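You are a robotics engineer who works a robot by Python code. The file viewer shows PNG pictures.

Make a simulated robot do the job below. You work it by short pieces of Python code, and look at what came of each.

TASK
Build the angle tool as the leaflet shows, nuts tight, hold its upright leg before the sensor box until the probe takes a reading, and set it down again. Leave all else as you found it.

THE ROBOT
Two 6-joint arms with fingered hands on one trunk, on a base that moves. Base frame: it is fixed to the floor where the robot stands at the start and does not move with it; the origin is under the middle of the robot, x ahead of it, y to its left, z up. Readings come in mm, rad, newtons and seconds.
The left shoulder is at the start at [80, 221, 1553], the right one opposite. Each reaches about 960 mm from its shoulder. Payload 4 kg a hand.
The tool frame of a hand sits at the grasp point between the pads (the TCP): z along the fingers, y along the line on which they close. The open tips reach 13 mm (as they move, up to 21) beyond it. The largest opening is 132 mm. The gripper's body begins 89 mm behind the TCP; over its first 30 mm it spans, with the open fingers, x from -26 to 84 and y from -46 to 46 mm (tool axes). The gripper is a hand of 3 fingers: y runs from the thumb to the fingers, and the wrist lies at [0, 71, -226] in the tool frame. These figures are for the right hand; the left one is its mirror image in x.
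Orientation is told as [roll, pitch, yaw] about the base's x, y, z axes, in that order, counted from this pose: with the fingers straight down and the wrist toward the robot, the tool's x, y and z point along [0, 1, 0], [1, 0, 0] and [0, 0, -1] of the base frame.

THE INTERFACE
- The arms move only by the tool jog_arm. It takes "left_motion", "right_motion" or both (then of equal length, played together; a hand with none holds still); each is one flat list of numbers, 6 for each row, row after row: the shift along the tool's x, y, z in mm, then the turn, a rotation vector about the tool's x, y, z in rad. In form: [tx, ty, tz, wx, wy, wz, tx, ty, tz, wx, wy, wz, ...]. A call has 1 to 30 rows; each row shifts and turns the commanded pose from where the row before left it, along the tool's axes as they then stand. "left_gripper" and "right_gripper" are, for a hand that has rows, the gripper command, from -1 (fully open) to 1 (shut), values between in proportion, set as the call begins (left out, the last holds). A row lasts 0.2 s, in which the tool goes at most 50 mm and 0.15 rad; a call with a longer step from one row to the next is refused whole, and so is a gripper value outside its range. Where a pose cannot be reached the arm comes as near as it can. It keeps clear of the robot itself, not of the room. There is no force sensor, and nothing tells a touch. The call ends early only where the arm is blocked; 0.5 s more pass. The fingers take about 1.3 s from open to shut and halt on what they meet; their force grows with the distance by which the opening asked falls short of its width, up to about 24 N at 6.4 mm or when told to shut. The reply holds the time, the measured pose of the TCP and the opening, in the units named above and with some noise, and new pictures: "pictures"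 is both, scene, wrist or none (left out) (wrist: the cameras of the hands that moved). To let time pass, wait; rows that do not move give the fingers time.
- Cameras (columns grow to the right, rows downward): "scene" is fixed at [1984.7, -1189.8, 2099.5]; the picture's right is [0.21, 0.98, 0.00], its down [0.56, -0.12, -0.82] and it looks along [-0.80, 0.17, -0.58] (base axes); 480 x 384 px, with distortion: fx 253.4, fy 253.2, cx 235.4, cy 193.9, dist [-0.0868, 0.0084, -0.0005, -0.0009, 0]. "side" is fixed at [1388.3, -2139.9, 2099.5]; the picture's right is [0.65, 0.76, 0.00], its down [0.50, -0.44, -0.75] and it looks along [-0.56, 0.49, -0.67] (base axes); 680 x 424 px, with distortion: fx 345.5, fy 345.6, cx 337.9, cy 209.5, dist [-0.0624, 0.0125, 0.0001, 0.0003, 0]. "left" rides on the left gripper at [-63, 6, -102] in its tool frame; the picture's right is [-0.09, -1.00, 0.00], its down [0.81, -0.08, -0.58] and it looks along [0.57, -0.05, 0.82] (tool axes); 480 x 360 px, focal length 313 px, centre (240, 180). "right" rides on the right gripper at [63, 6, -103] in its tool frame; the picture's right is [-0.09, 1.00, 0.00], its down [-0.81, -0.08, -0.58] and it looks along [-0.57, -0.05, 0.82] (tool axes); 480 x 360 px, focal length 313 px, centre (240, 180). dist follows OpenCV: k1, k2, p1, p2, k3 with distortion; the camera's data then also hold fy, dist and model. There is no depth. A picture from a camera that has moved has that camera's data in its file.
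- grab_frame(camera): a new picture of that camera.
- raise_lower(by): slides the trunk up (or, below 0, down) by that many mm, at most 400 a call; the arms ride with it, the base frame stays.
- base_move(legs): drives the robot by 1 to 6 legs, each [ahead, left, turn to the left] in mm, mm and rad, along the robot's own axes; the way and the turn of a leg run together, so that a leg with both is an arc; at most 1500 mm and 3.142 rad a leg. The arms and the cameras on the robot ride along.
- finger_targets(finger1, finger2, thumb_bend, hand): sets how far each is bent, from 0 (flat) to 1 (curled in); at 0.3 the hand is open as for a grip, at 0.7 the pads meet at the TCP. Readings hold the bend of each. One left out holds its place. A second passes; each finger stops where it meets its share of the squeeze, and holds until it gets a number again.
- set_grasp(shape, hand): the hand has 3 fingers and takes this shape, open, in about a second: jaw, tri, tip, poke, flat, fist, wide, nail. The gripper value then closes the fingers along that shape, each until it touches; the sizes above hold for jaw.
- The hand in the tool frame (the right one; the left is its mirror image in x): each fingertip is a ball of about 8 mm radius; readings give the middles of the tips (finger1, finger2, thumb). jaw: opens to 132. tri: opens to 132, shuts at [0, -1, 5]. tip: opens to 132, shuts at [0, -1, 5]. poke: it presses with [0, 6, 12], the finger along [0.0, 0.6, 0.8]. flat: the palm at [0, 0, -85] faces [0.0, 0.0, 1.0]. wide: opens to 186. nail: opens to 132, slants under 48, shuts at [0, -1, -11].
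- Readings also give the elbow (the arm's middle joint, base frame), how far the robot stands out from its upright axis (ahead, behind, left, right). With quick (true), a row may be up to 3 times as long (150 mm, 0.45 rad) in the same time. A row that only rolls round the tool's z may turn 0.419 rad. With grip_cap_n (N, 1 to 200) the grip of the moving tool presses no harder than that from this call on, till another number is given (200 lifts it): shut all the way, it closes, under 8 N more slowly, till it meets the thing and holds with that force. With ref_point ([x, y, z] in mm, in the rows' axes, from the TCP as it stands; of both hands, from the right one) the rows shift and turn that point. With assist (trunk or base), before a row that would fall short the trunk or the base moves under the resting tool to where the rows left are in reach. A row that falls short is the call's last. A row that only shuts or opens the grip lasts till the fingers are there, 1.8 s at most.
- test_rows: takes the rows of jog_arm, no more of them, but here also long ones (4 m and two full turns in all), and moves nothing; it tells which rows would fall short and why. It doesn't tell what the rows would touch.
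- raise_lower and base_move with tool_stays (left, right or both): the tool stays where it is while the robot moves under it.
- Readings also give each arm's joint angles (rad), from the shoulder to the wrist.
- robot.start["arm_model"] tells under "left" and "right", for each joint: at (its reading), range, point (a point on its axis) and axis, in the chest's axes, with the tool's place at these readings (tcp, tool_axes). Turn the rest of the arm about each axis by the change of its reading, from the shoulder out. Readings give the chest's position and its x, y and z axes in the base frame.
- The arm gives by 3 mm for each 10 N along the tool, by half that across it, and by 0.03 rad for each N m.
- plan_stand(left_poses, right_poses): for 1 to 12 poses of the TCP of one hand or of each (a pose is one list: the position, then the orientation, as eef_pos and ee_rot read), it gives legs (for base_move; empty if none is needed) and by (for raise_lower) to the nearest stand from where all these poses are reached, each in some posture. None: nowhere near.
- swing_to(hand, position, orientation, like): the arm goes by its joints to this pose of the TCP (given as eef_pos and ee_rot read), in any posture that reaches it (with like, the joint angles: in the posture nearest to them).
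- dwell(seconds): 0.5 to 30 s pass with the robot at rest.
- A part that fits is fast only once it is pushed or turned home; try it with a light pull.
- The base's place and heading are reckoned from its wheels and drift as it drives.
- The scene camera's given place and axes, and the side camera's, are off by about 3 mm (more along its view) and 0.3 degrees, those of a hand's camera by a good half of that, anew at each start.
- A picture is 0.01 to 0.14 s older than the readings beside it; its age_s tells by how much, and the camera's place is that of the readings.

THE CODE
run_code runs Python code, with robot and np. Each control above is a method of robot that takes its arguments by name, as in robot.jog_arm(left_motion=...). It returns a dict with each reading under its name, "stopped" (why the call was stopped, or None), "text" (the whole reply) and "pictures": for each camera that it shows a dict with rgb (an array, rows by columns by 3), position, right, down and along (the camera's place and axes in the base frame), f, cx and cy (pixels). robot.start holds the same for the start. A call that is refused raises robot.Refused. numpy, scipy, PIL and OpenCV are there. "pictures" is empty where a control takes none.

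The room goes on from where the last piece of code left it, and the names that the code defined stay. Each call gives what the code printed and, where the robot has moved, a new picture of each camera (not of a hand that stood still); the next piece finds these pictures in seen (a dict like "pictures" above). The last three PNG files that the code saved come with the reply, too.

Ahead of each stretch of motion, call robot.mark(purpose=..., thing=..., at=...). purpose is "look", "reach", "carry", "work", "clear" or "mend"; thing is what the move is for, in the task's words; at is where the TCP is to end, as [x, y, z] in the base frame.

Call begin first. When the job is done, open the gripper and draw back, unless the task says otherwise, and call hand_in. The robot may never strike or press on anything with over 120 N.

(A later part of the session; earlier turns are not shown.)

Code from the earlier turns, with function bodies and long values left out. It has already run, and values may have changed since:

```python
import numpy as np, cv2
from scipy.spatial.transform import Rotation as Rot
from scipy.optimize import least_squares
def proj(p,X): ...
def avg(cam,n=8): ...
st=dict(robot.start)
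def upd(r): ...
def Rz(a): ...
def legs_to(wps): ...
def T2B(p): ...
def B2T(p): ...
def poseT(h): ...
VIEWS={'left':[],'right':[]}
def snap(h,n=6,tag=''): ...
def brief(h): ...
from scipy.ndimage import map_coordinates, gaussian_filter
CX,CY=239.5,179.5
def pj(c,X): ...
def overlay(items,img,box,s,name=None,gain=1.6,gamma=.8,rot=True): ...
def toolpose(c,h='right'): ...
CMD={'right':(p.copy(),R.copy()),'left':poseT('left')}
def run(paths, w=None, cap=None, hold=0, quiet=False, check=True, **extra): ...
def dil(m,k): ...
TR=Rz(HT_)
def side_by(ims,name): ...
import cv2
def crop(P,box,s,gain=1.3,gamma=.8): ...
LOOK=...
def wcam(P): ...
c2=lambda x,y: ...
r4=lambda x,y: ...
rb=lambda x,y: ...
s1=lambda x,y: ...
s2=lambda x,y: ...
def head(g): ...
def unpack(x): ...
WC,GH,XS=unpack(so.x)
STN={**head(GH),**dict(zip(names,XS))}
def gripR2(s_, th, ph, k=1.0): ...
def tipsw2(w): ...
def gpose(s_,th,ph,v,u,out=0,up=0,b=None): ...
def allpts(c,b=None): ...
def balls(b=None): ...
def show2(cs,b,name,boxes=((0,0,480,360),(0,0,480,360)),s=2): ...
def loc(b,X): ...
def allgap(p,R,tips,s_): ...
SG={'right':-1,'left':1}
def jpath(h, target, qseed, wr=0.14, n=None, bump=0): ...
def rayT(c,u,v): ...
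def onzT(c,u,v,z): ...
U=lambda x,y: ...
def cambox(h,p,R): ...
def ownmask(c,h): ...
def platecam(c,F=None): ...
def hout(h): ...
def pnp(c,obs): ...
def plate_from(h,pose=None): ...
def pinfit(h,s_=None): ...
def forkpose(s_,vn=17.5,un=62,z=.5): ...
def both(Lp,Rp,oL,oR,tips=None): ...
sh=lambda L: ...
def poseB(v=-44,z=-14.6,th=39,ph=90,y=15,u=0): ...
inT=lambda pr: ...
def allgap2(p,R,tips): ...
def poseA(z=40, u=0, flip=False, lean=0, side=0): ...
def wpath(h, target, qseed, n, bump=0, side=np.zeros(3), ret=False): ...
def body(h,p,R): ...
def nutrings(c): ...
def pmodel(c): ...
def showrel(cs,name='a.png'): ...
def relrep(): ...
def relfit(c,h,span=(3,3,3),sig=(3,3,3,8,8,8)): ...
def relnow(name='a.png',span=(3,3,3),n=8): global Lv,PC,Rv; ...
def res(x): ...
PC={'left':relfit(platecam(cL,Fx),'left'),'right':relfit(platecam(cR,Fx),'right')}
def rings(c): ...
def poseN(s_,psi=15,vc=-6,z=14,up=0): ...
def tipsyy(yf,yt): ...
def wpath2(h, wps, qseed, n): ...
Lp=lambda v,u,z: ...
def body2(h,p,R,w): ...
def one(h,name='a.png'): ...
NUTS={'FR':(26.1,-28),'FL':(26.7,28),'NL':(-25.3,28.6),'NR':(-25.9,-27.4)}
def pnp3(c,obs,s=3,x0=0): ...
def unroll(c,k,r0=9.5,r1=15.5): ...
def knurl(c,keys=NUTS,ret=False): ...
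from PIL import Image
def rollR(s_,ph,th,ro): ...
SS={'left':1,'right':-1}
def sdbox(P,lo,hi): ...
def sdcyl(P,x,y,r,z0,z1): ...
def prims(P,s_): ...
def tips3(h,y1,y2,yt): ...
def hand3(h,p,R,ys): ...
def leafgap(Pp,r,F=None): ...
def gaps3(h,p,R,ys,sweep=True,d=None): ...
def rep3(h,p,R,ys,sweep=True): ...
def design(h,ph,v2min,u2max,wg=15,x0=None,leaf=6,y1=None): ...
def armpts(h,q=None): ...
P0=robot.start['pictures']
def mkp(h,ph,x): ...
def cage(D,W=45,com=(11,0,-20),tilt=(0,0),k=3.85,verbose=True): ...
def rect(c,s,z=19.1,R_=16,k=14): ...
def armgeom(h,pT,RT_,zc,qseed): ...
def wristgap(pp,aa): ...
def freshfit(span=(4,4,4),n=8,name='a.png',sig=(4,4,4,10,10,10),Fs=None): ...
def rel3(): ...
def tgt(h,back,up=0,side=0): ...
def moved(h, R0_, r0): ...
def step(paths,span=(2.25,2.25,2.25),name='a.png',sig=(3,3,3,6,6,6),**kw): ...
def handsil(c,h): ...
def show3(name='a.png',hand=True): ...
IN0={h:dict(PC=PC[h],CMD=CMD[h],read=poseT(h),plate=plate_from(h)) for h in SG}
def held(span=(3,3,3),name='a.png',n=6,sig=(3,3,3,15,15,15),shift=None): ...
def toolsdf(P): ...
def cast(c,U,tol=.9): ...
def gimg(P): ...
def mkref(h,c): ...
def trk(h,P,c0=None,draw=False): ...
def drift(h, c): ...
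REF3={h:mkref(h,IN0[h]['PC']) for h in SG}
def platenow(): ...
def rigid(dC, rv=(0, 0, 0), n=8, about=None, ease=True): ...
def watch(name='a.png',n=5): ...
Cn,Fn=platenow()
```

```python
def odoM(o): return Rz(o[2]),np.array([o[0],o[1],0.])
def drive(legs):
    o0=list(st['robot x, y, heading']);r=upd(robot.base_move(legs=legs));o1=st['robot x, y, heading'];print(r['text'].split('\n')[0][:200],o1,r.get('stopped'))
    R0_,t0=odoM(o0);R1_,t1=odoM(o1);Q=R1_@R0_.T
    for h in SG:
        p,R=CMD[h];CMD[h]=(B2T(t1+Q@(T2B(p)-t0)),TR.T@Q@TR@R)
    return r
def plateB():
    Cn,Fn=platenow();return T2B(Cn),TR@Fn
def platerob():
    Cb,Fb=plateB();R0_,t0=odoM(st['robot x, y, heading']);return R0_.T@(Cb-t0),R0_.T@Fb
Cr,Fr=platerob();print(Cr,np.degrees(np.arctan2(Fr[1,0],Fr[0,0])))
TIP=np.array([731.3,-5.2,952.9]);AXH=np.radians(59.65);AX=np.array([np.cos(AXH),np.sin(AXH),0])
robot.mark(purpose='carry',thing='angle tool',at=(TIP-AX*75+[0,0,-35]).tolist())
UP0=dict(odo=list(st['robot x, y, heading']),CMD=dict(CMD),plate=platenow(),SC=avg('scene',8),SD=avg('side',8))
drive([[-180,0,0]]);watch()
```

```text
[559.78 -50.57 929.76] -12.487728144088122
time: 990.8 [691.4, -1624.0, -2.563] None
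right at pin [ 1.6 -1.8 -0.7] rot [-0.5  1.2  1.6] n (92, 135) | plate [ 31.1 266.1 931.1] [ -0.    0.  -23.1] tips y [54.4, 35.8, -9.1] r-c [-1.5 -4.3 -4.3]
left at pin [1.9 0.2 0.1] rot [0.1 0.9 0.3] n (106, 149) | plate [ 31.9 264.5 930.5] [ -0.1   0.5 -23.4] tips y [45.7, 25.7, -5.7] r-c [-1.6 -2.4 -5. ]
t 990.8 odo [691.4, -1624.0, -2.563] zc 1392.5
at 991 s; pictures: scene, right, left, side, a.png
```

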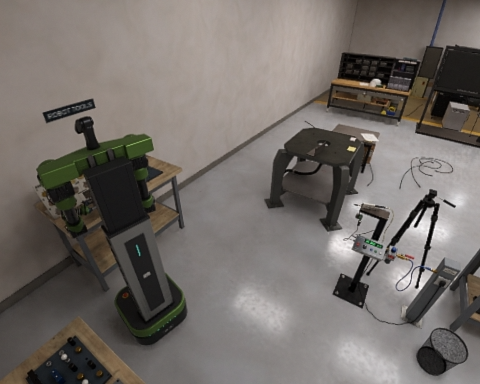

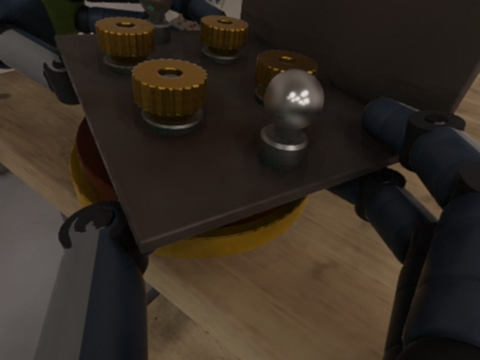

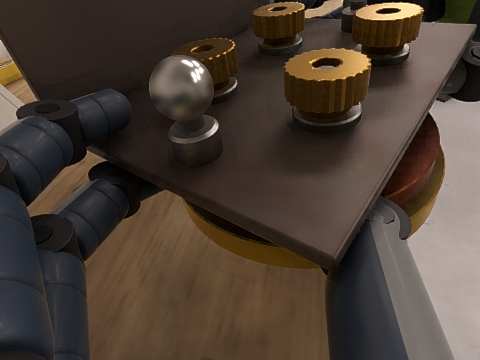

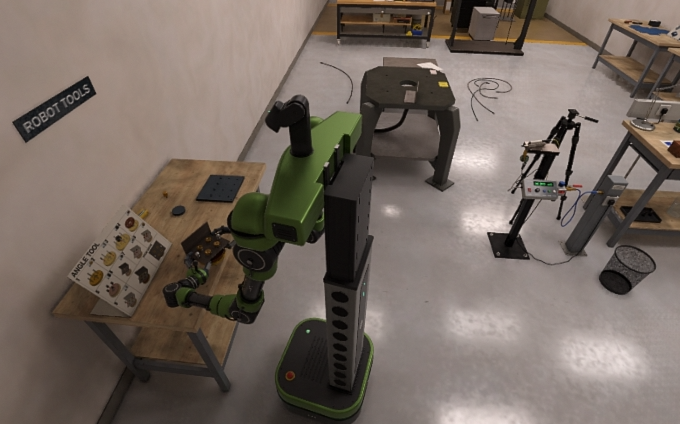

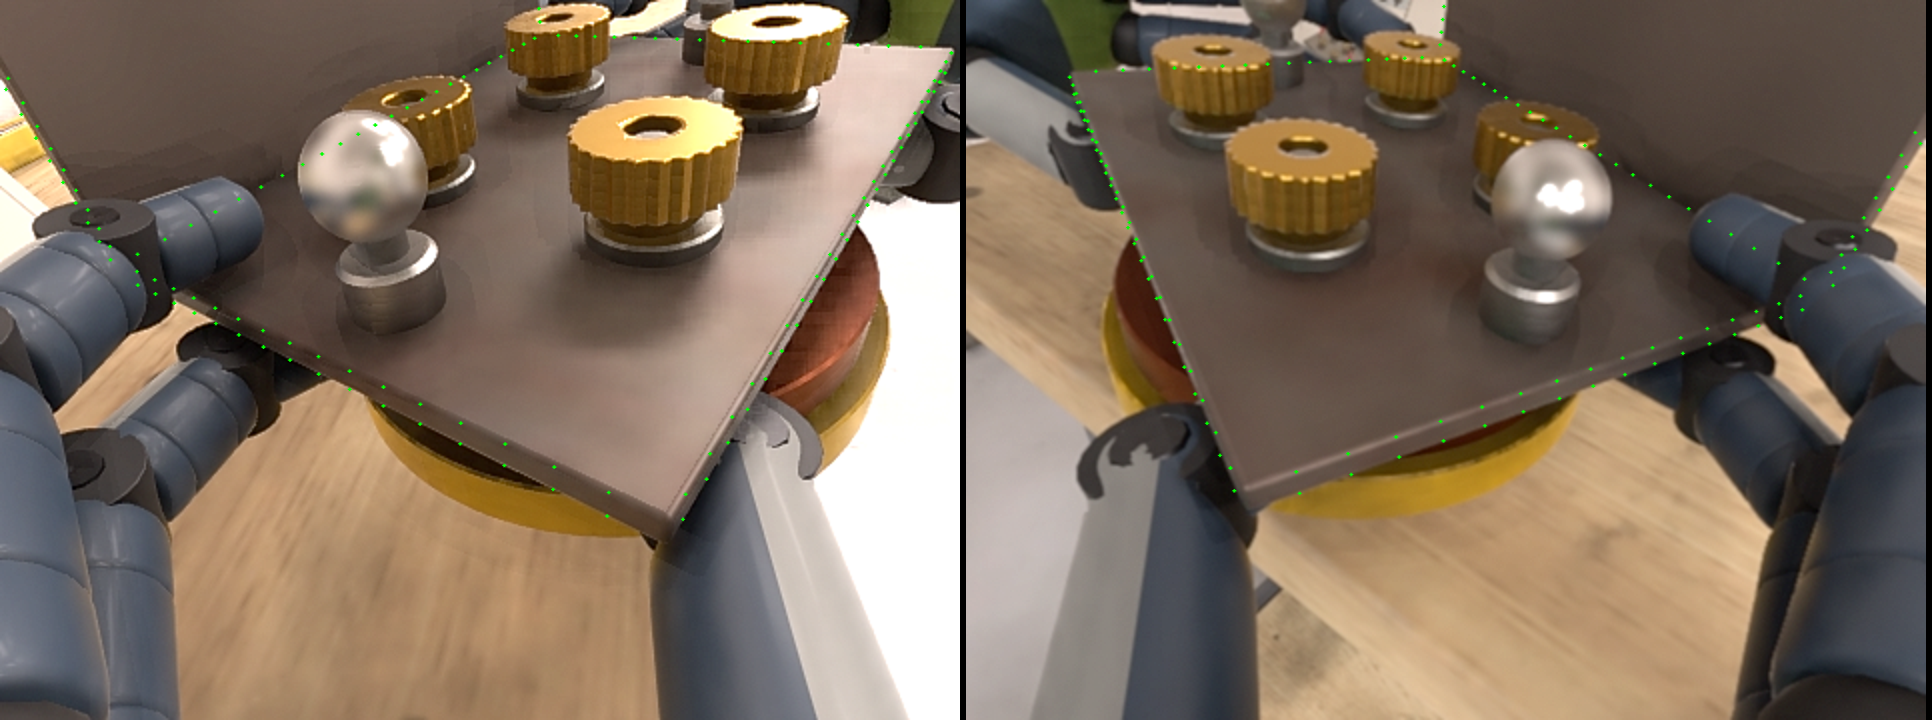

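```python
S_=avg('side',8);b=(45,150,275,340)
side_by([crop(P0['side'],b,4,1.3),crop(S_,b,4,1.3)],'a.png')
HH=AXH+np.radians(12.5)-2*np.pi
Cr,Fr=platerob();GOAL=TIP[:2]-AX[:2]*(71.1+130)-(Rz(HH)@Cr)[:2]-np.array([19,-6]);print(GOAL,HH)
leg=legs_to([(GOAL[0],GOAL[1],HH)]);print(leg)
import matplotlib
```

```text
[ 387.39 -690.88] -5.023930251865678
[[1054.4132559438651, -727.5328312111394, -2.4609302518656775]]
Traceback (most recent call last):
  File "code418", line 6, in <module>
    import matplotlib
ModuleNotFoundError: No module named 'matplotlib'
at 991 s; pictures: a.png
```

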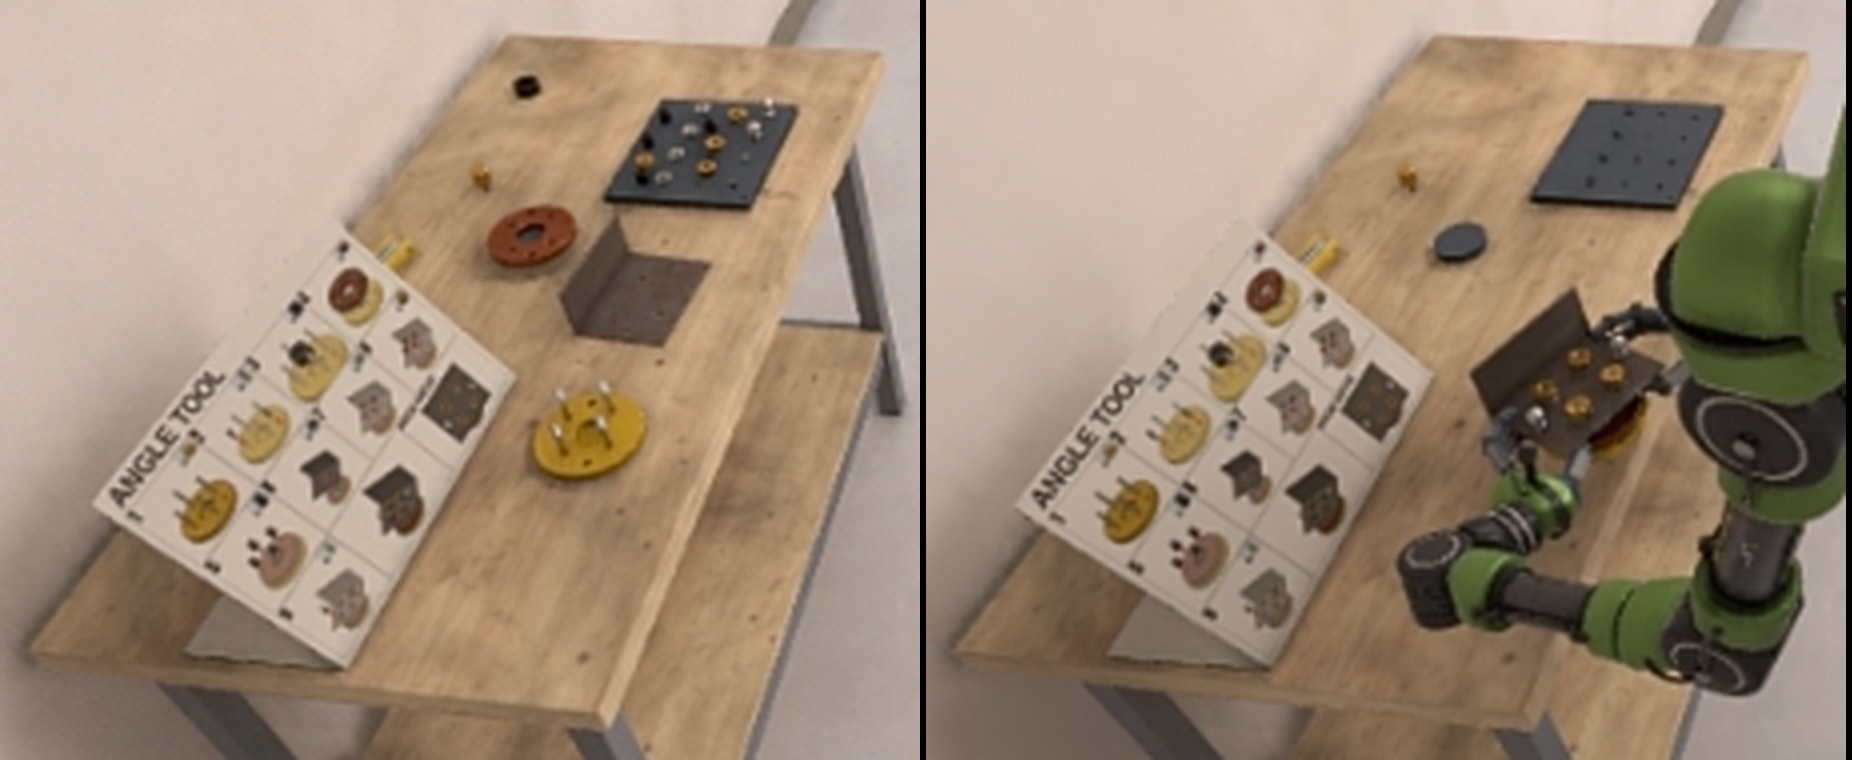

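```python
def arcs(o,legs,n=12):
    x,y,h=o;out=[]
    for a,l,t in legs:
        for k in range(n*10):
            hh=h+t/(n*10)/2;x+=(a*np.cos(hh)-l*np.sin(hh))/(n*10);y+=(a*np.sin(hh)+l*np.cos(hh))/(n*10);h+=t/(n*10)
            if k%10==9: out.append((x,y,h))
    return out
t_=np.linspace(0,2*np.pi,48);FOOT=np.c_[np.sign(np.cos(t_))*160+150*np.cos(t_),np.sign(np.sin(t_))*145+150*np.sin(t_),np.zeros(48)]
def trace(legs,name='a.png'):
    R0_,t0=odoM(st['robot x, y, heading']);Cr,Fr=platerob()
    arm=np.vstack([(armpts(h)[0][2:]-t0)@R0_ for h in SG]+[Cr+np.array([[71,80,0],[71,-80,0]])@Fr.T])
    ims=[];P_=arcs(st['robot x, y, heading'],legs);fo=[];ar=[]
    for o in P_: R1_,t1=odoM(o);fo.append(FOOT@R1_.T+t1);ar.append(arm@R1_.T+t1)
    fo=np.vstack(fo);ar=np.vstack(ar);print('base max a',max(B2T(x)[0] for x in fo).round(0),'arms max a',max(B2T(x)[0] for x in ar).round(0),'to table 2',np.linalg.norm(fo[:,:2]-[1155,-1880],axis=1).min().round(0),'arms to probe',np.linalg.norm(ar[:,:2]-TIP[:2],axis=1).min().round(0),'end',np.round(P_[-1],2))
    for cam in(avg('scene',2),avg('side',2)):
        im=np.array(Image.fromarray(cam['rgb']).resize((cam['rgb'].shape[1]*2,cam['rgb'].shape[0]*2)))
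        for X,col in((fo,(255,255,0)),(ar*[1,1,0],(255,0,0))):
            for u,v_ in proj(cam,X): cv2.circle(im,(int(u*2),int(v_*2)),1,col,-1)
        ims.append(im)
    side_by(ims,name)
legs=legs_to([(590,-1330,-4.1),(GOAL[0],GOAL[1],HH)]);print(np.round(legs,2));trace(legs)
```

```text
[[ 171.46 -298.06   -1.54]
 [ 686.43  108.35   -0.92]]
base max a -135.0 arms max a 116.0 to table 2 201.0 arms to probe 147.0 end [ 387.39 -690.87   -5.02]
at 991 s; pictures: a.png
```

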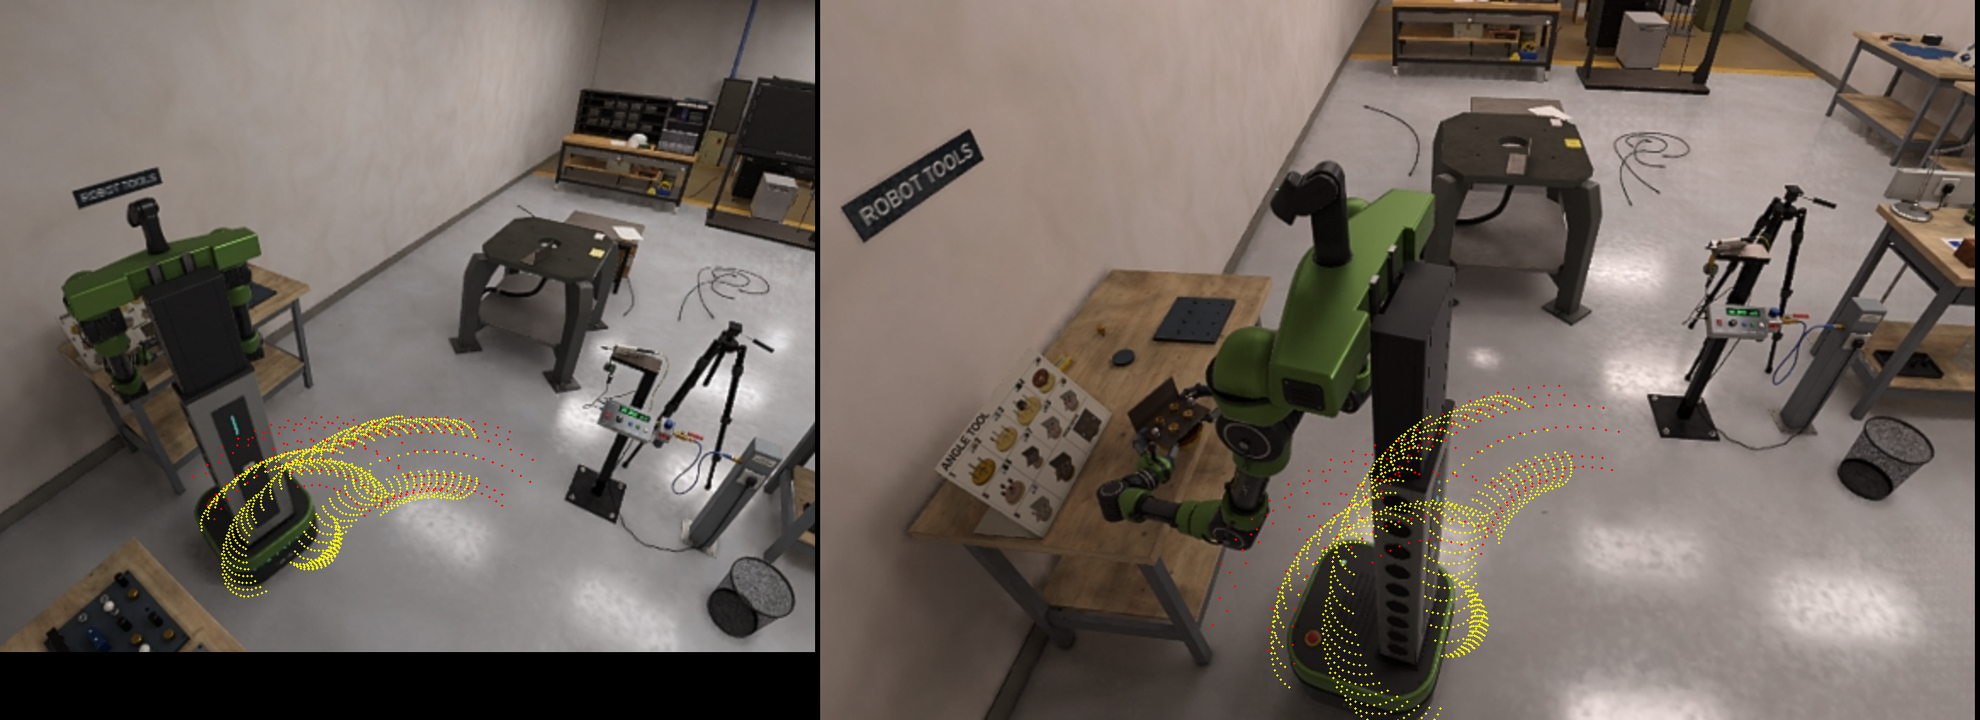

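```python
REFS={'scene':avg('scene',30),'side':avg('side',30)}
drive([legs[0]]);watch()
```

```text
time: 1010.2 [592.4, -1331.8, 2.142] None
right at pin [ 2.7 -1.6 -0.7] rot [-0.3  1.   1.4] n (38, 135) | plate [-798.3 -392.   931. ] [   0.1   -0.3 -113.1] tips y [54.4, 35.8, -10.6] r-c [ 3.1  2.7 -4.7]
left at pin [1.6 1.5 0.3] rot [0.5 0.8 1. ] n (50, 149) | plate [-798.8 -393.3  932.1] [   0.2    0.3 -113.2] tips y [45.7, 24.7, -5.1] r-c [ 4.9  2.6 -3.3]
t 1010.2 odo [592.4, -1331.8, 2.142] zc 1392.0
at 1011 s; pictures: scene, right, left, side, a.png
```

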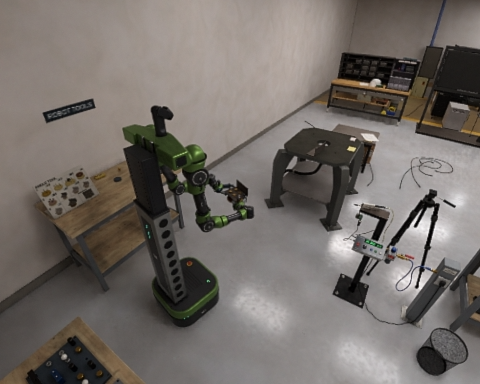

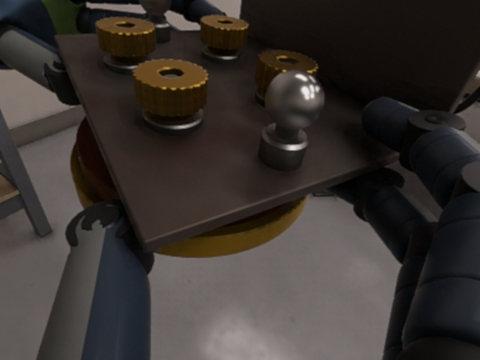

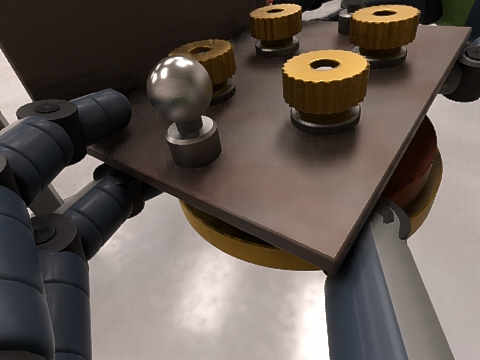

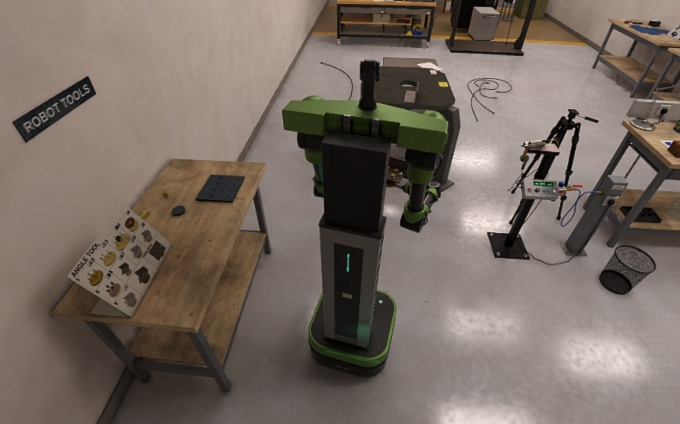

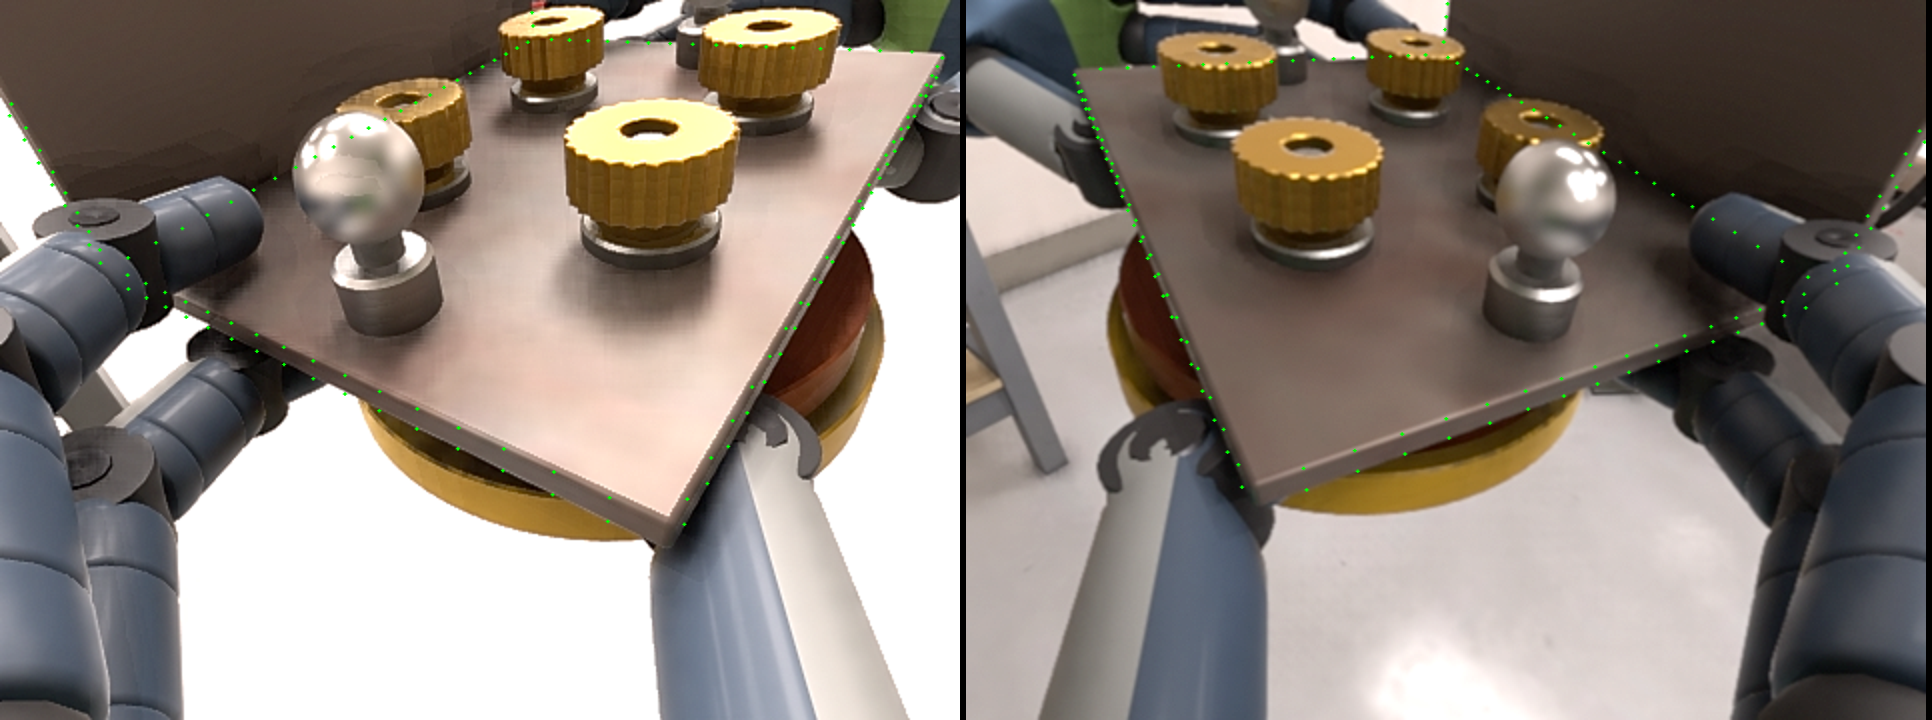

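```python
def wire(n=12):
    E=[];cs=lambda v_,z:[np.array([v_,s*80.2,z]) for s in(1,-1)]
    for v_,z in((-54.5,0),(66.5,0),(68.8,70.2),(71.1,-4.6)): a,b=cs(v_,z);E.append(np.linspace(a,b,n))
    for s in(1,-1): E+=[np.linspace([-54.5,s*80.2,0],[66.5,s*80.2,0],n),np.linspace([68.8,s*80.2,0],[68.8,s*80.2,70.2],n//2)]
    return np.vstack(E+[[np.r_[s,19.2] for s in NUTS.values()],[[0,s*64.2,22.3] for s in(1,-1)]])
def fixedview(off=np.zeros(3),dyaw=0,r=26,s=18,name='a.png',pics=None,dots=True,centre=None):
    Cb,Fb=plateB();X=Cb+off+wire()@(Rz(dyaw)@Fb).T;out=[]
    for cam,key in(('scene','SC'),('side','SD')):
        P_=pics[cam];u,v_=proj(WC[key],Cb+off if centre is None else centre)[0];b=(int(u-r),int(v_-r),int(u+r),int(v_+r));im=crop(P_,b,s,1.5,.7).copy()
        if dots:
            for U_ in proj(WC[key],X): cv2.circle(im,(int((U_[0]-b[0]+.5)*s),int((U_[1]-b[1]+.5)*s)),2,(0,255,0),-1)
            for U_ in proj(WC[key],[TIP]): cv2.circle(im,(int((U_[0]-b[0]+.5)*s),int((U_[1]-b[1]+.5)*s)),3,(255,0,0),-1)
        out.append(im);print(cam,b)
    side_by(out,name)
PICS={c:avg(c,4) for c in('scene','side')};fixedview(pics=PICS);print(plateB()[0])
```

```text
scene (208, 164, 260, 216)
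side (360, 143, 412, 195)
[ 328.53 -835.88  931.53]
at 1011 s; pictures: a.png
```

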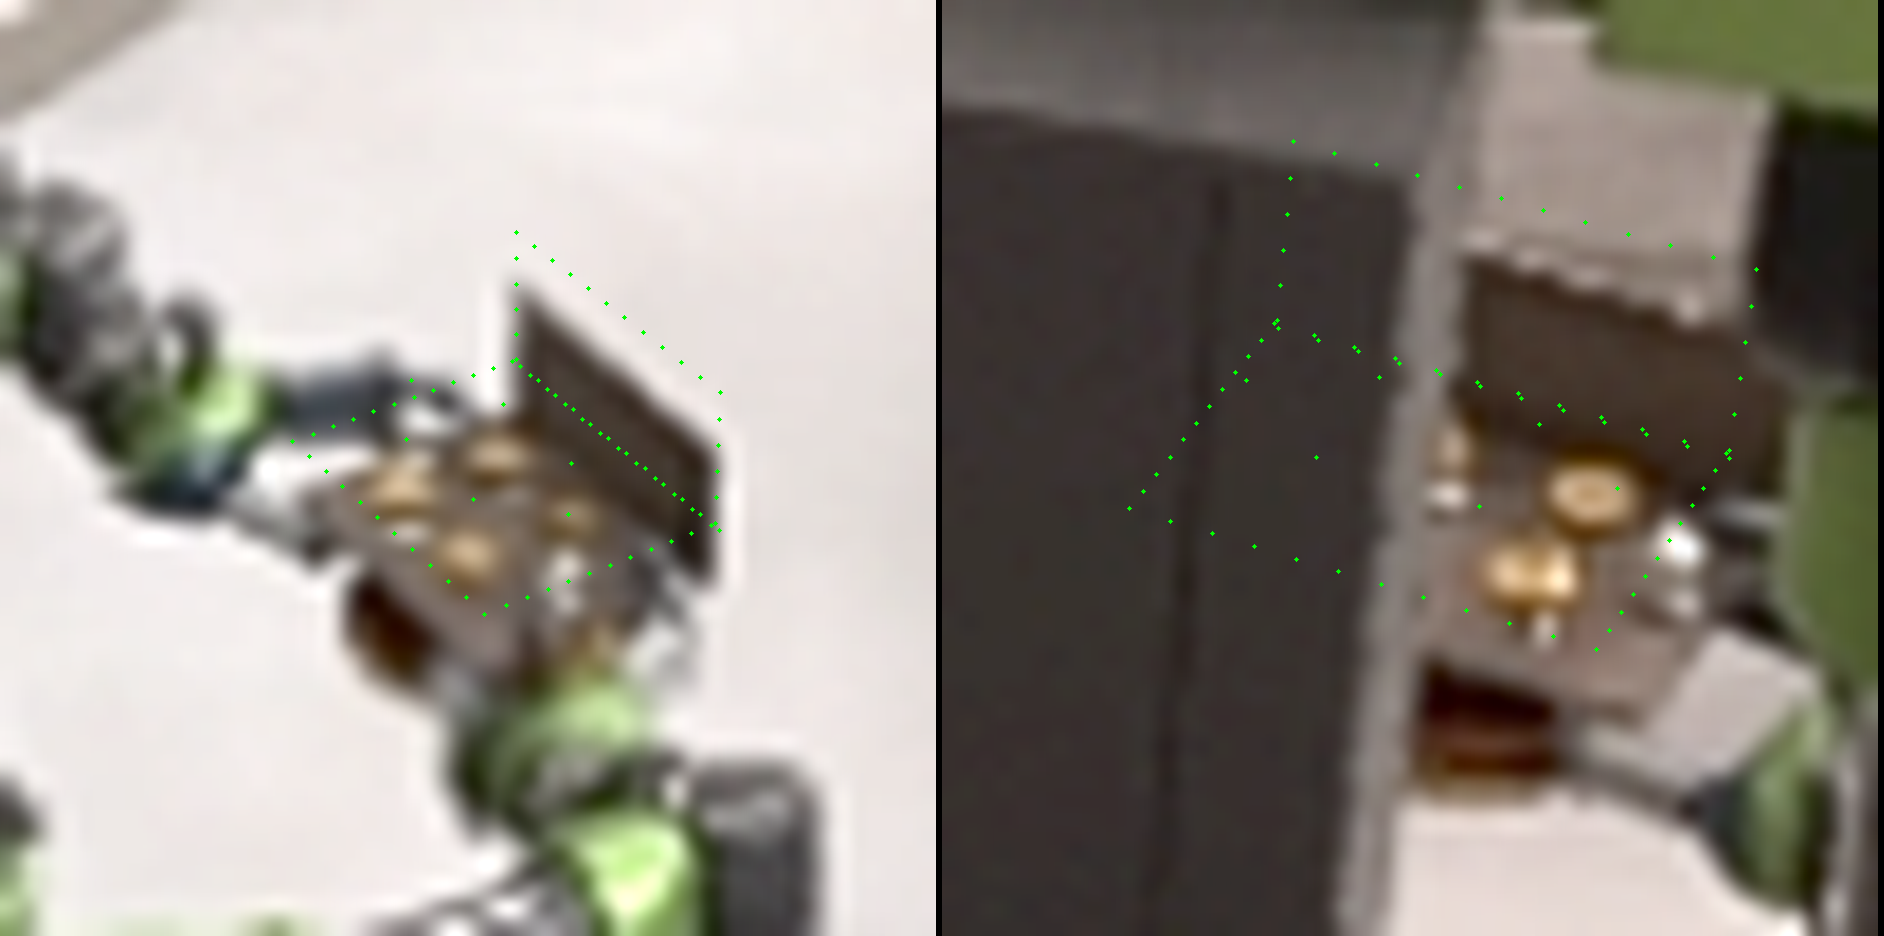

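```python
def fitoff(obs,x0=(0,0,0,0)):
    Cb,Fb=plateB()
    def res(x): return np.r_[np.concatenate([proj(WC[k],[Cb+x[:3]+Rz(x[3]/100)@Fb@np.array(X,float)])[0]-np.array(U) for k,X,U in obs])/.3,x[2]/4,x[3]/2]
    r=least_squares(res,np.array(x0,float));print('offset',r.x[:3].round(1),'yaw deg',np.degrees(r.x[3]/100).round(2),'res',(res(r.x)[:-2]*.3).round(1),'sd',np.sqrt(np.diag(np.linalg.inv(r.jac.T@r.jac))).round(1));return r.x[:3],r.x[3]/100
pkk=lambda o,x,y,s=18,dx=0:(o[0]+(x-dx)/s-.5,o[1]+y/s-.5)
NT={k:np.r_[s,18] for k,s in NUTS.items()};a_,b_=(208,164),(360,143)
obs=[('SC',(68.8,80.2,70.2),pkk(a_,516,283)),('SC',(68.8,-80.2,70.2),pkk(a_,718,443)),('SC',(71,-80.2,-4.6),pkk(a_,713,582)),('SC',NT['FL'],pkk(a_,497,452)),('SC',NT['NL'],pkk(a_,403,492)),('SC',NT['NR'],pkk(a_,468,552)),('SC',NT['FR'],pkk(a_,570,515)),
 ('SD',NT['FR'],pkk(b_,1592,495,dx=942)),('SD',NT['NR'],pkk(b_,1528,572,dx=942)),('SD',(0,-64.2,22.3),pkk(b_,1678,546,dx=942)),('SD',(-54.5,-80.2,0),pkk(b_,1643,708,dx=942))]
OFF,DY=fitoff(obs)
def aim(gap,OFF,DY,lat=0):
    # the odometry pose at which the leg stands 'gap' before the probe tip, square to it
    Cb,Fb=plateB();Ct=Cb+OFF;yt=np.arctan2(Fb[1,0],Fb[0,0])+DY;Cg=TIP-AX*(71.1+gap)+lat*np.array([-AX[1],AX[0],0]);dyaw=(AXH-yt+np.pi)%(2*np.pi)-np.pi
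    Cg_odo=Cb+Rz(-DY)@(Cg-Ct);o=st['robot x, y, heading'];Cr,_=platerob();H=o[2]+dyaw
    return (*(Cg_odo-Rz(H)@Cr)[:2],H)
G=aim(110,OFF,DY);legs=legs_to([G]);print(G,legs);trace(legs)
```

```text
offset [31.  -8.8 -3.6] yaw deg -0.61 res [-0.  -0.4 -0.  -0.1  0.2 -0.1  0.2  0.1 -0.1 -0.2 -0.  -0.1 -0.1 -0.1  0.  -0.3  0.1  0.  -0.4  0.4  0.3  0.4] sd [1.6 1.1 1.5 1.1]
(np.float64(383.9080718075419), np.float64(-667.6420636841243), np.float64(1.2554058660327287)) [[708.2986943150473, 126.16167568131276, -0.8865941339672712]]
base max a -313.0 arms max a -482.0 to table 2 507.0 arms to probe 125.0 end [ 383.91 -667.64    1.26]
at 1011 s; pictures: a.png
```

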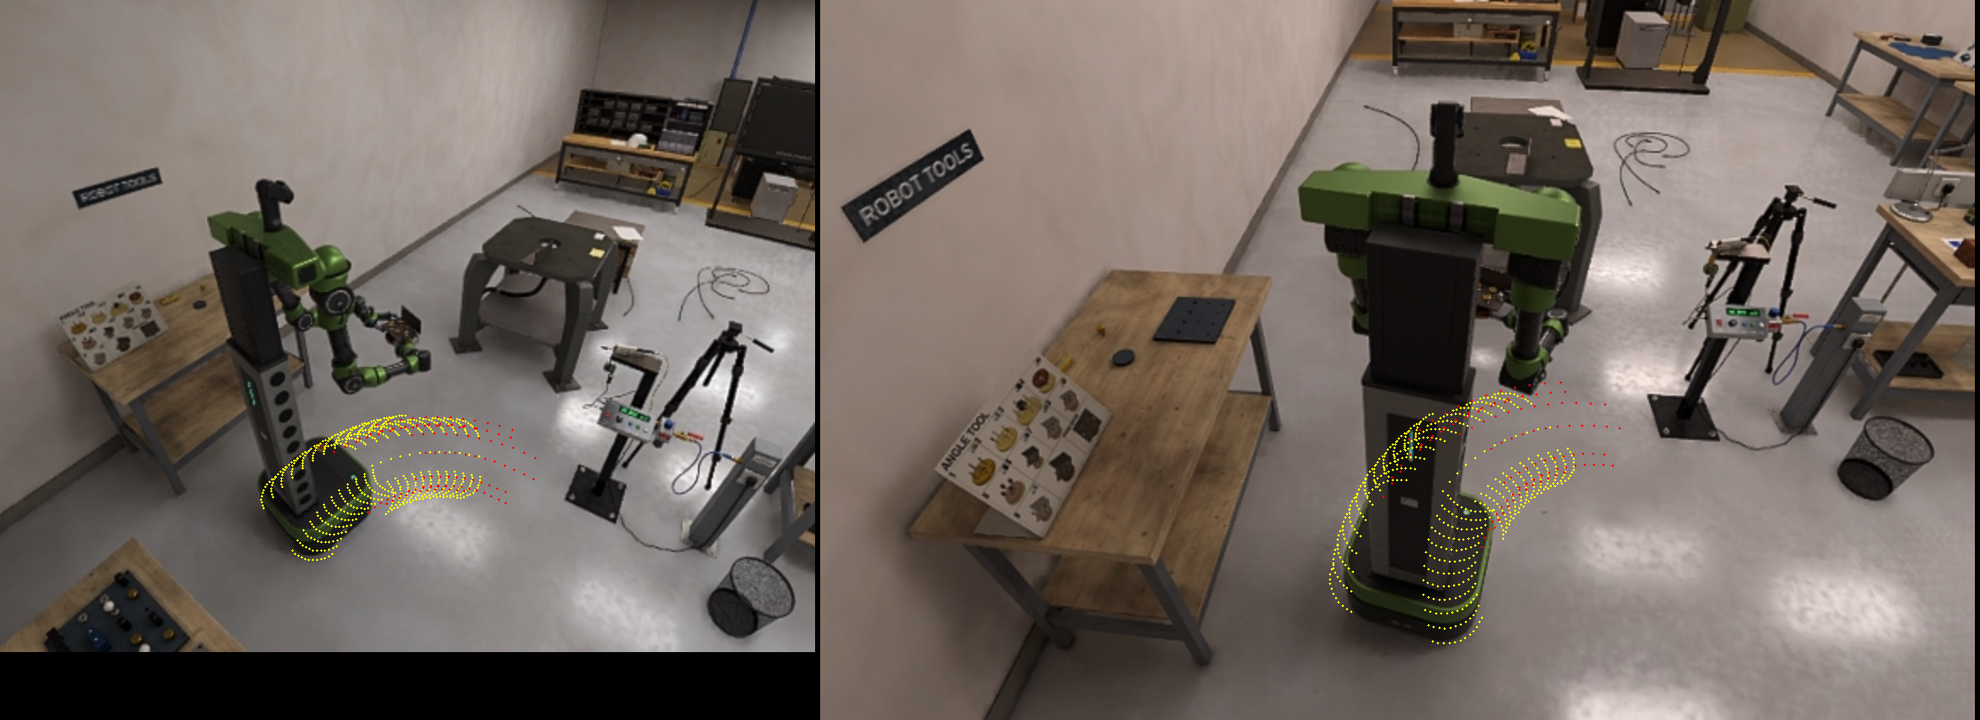

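```python
L_=legs[0];drive([[L_[0],L_[1],L_[2]*.98]]);watch(name=None,n=3)
PICS={c:avg(c,4) for c in('scene','side')};fixedview(OFF,DY,pics=PICS,r=36,s=13,centre=plateB()[0]+OFF+AX*80);print(plateB()[0])
```

```text
time: 1034.9 [391.1, -682.8, 1.245] None
right at pin [ 3.8 -0.3 -1.4] rot [-0.3  1.7  2.1] n (20, 135) | plate [-1469.7  -666.5   929.4] [   0.3    0.7 -164.1] tips y [54.4, 35.0, -8.2] r-c [ 3.5  7.3 -5.8]
left at pin [1.1 1.6 0.2] rot [1.  1.2 1.4] n (32, 149) | plate [-1469.3  -665.8   930. ] [   0.3    1.1 -164.4] tips y [45.7, 22.4, -5.1] r-c [ 5.5  5.5 -5.2]
t 1034.9 odo [391.1, -682.8, 1.245] zc 1391.5
scene (301, 169, 373, 241)
side (468, 116, 540, 188)
[ 619.   -172.1   929.68]
at 1035 s; pictures: scene, right, left, side, a.png
```

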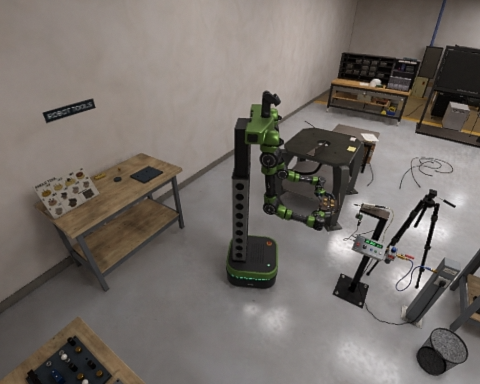

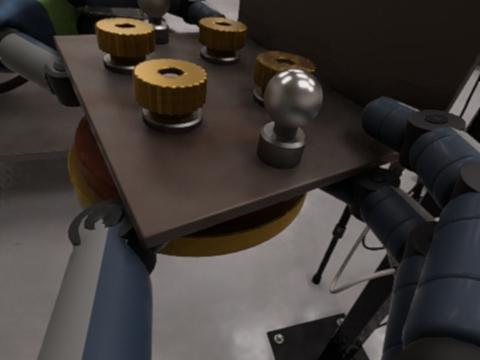

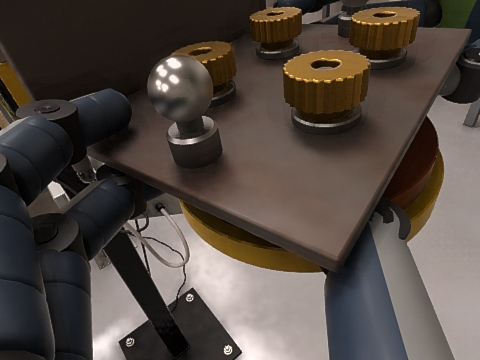

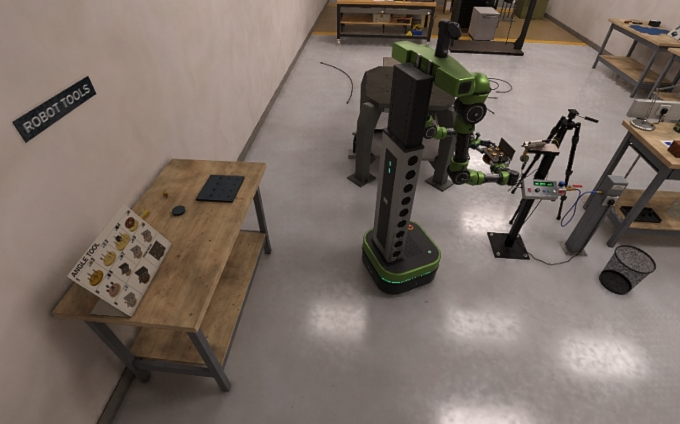

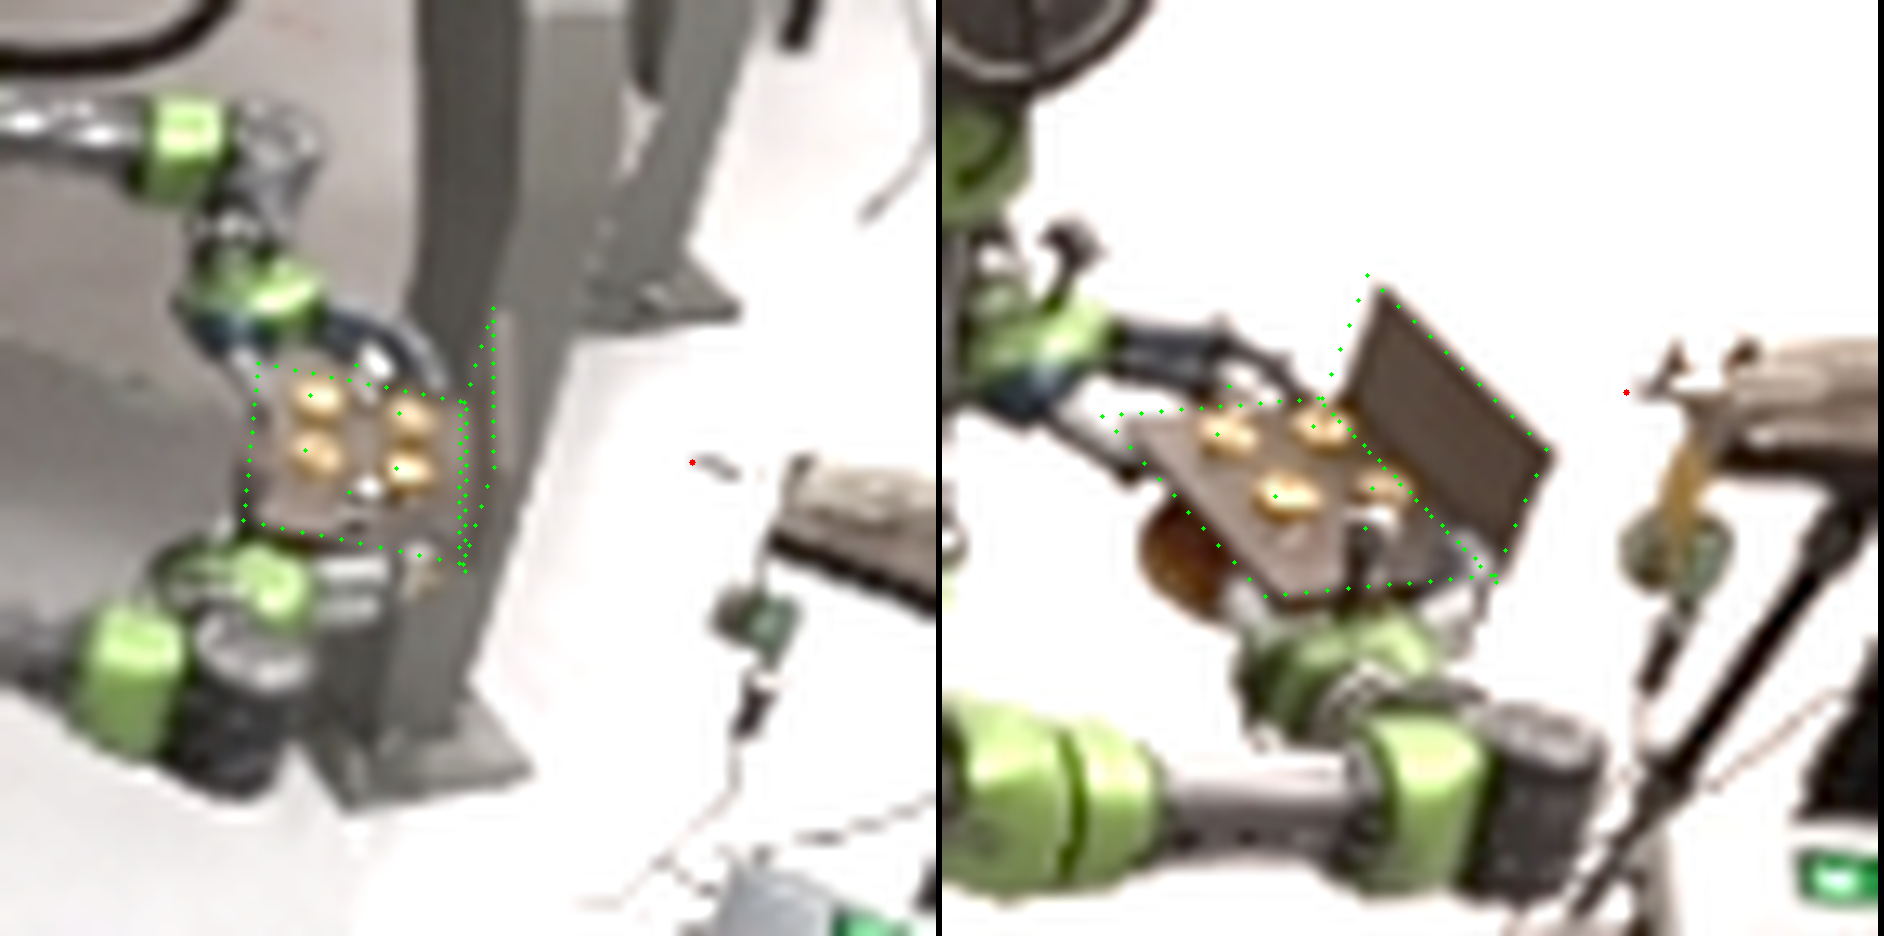

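```python
a_,b_=(301,169),(468,116)
obs=[('SC',NT[k],pkk(a_,*xy,13)) for k,xy in dict(NL=(318,397),FL=(410,415),NR=(316,453),FR=(408,469)).items()]+[('SD',X,pkk(b_,*xy,13,942)) for X,xy in(((68.8,80.2,70.2),(1378,283)),((68.8,-80.2,70.2),(1557,457)),(NT['NL'],(1227,434)),(NT['FL'],(1324,427)),(NT['NR'],(1287,496)),((-54.5,80.2,0),(1119,425)))]
OFF,DY=fitoff(obs)
def vsprobe(OFF,DY):
    Cb,Fb=plateB();Ft=Rz(DY)@Fb;q=Ft.T@(TIP-Cb-OFF);l=Ft.T@(np.array([758.4,41.1,977.3])-Cb-OFF);a=Ft.T@AX
    print('tip: gap %.1f u %.1f z %.1f | lens: gap %.1f u %.1f z %.1f | axis yaw %.1f pitch %.1f'%(q[0]-71.1,q[1],q[2],l[0]-71.1,l[1],l[2],np.degrees(np.arctan2(a[1],a[0])),np.degrees(np.arcsin(a[2]))));return q,a
vsprobe(OFF,DY)
print({k:np.round(v_,1).tolist() for k,v_ in STN.items()})
ims=[]
for h in('left','right'):
    P_=VIEWS[h][-1];c=wcam(P_);Cb,_=plateB();X=np.array([v_ for k,v_ in STN.items() if np.shape(v_)==(3,)]);Xo=Cb+(X-Cb-OFF)@Rz(DY);im=crop(P_,(0,0,480,360),2,1.8,.7).copy()
    for U_,z in zip(proj(c,Xo),(Xo-c['position'])@c['along']):
        if z>0 and abs(U_).max()<2000: cv2.circle(im,(int(U_[0]*2+1),int(U_[1]*2+1)),3,(255,0,0),-1)
    ims.append(im)
side_by(ims,'a.png')
side_by([crop(LOOK['R'],(0,0,480,360),2,1.3),crop(LOOK['L'],(0,0,480,360),2,1.3)],'b.png')
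```

```text
offset [35.1 -4.7 -3.6] yaw deg -0.67 res [ 0.1  0.3 -0.1  0.2 -0.1  0.2 -0.2  0.4  0.1 -0.5  0.1 -0.5  0.2  0.2  0.   0.2 -0.1  0.2 -0.4 -0.6] sd [1.3 2.  1.4 1.1]
tip: gap 115.4 u 21.5 z 29.8 | lens: gap 168.6 u 22.1 z 55.1 | axis yaw 0.4 pitch 0.9
{'FL': [713.4, 89.6, 941.8], 'FR': [777.1, 15.8, 941.8], 'RR': [929.1, 147.3, 941.8], 'RL': [865.4, 221.0, 941.8], 'FLb': [713.4, 89.6, 917.6], 'FRb': [777.1, 15.8, 917.6], 'RRb': [929.1, 147.3, 917.6], 'B0': [765.6, 39.2, 941.8], 'B1': [828.5, 146.6, 941.8], 'B2': [828.5, 146.6, 961.0], 'B3': [765.6, 39.2, 961.0], 'stem': [759.4, 42.8, 952.9], 'tip': [731.3, -5.2, 952.9], 'lens': [758.4, 41.1, 977.3], 'fit': [847.7, 193.6, 976.6], 'rear': [841.6, 183.1, 976.6], 'bFL': [724.7, 171.7, 14.6], 'bFR': [874.5, 10.7, 18.6], 'bRR': [1032.5, 161.8, 20.1], 'bRL': [881.8, 320.5, 19.0], 'cRL': [882.3, 361.9, 11.9], 'cFR': [873.4, -29.5, 10.4], 'cRR': [1074.3, 163.1, 11.3], 'green': [748.6, 27.7, 855.6], 'conn': [777.3, 56.9, 768.3], 'red': [887.8, 11.7, 680.1], 'dBL': [889.7, 65.5, 693.7], 'dTL': [872.9, 79.5, 707.8], 'dTR': [967.7, 173.0, 706.6], 'dBR': [984.5, 157.1, 693.4], 'white': [1008.0, 126.1, 681.3], 'knob': [1004.1, 250.2, 693.0], 'pBL': [889.2, -30.5, 653.6], 'pTL': [819.0, 47.2, 711.4]}
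at 1035 s; pictures: a.png, b.png
```

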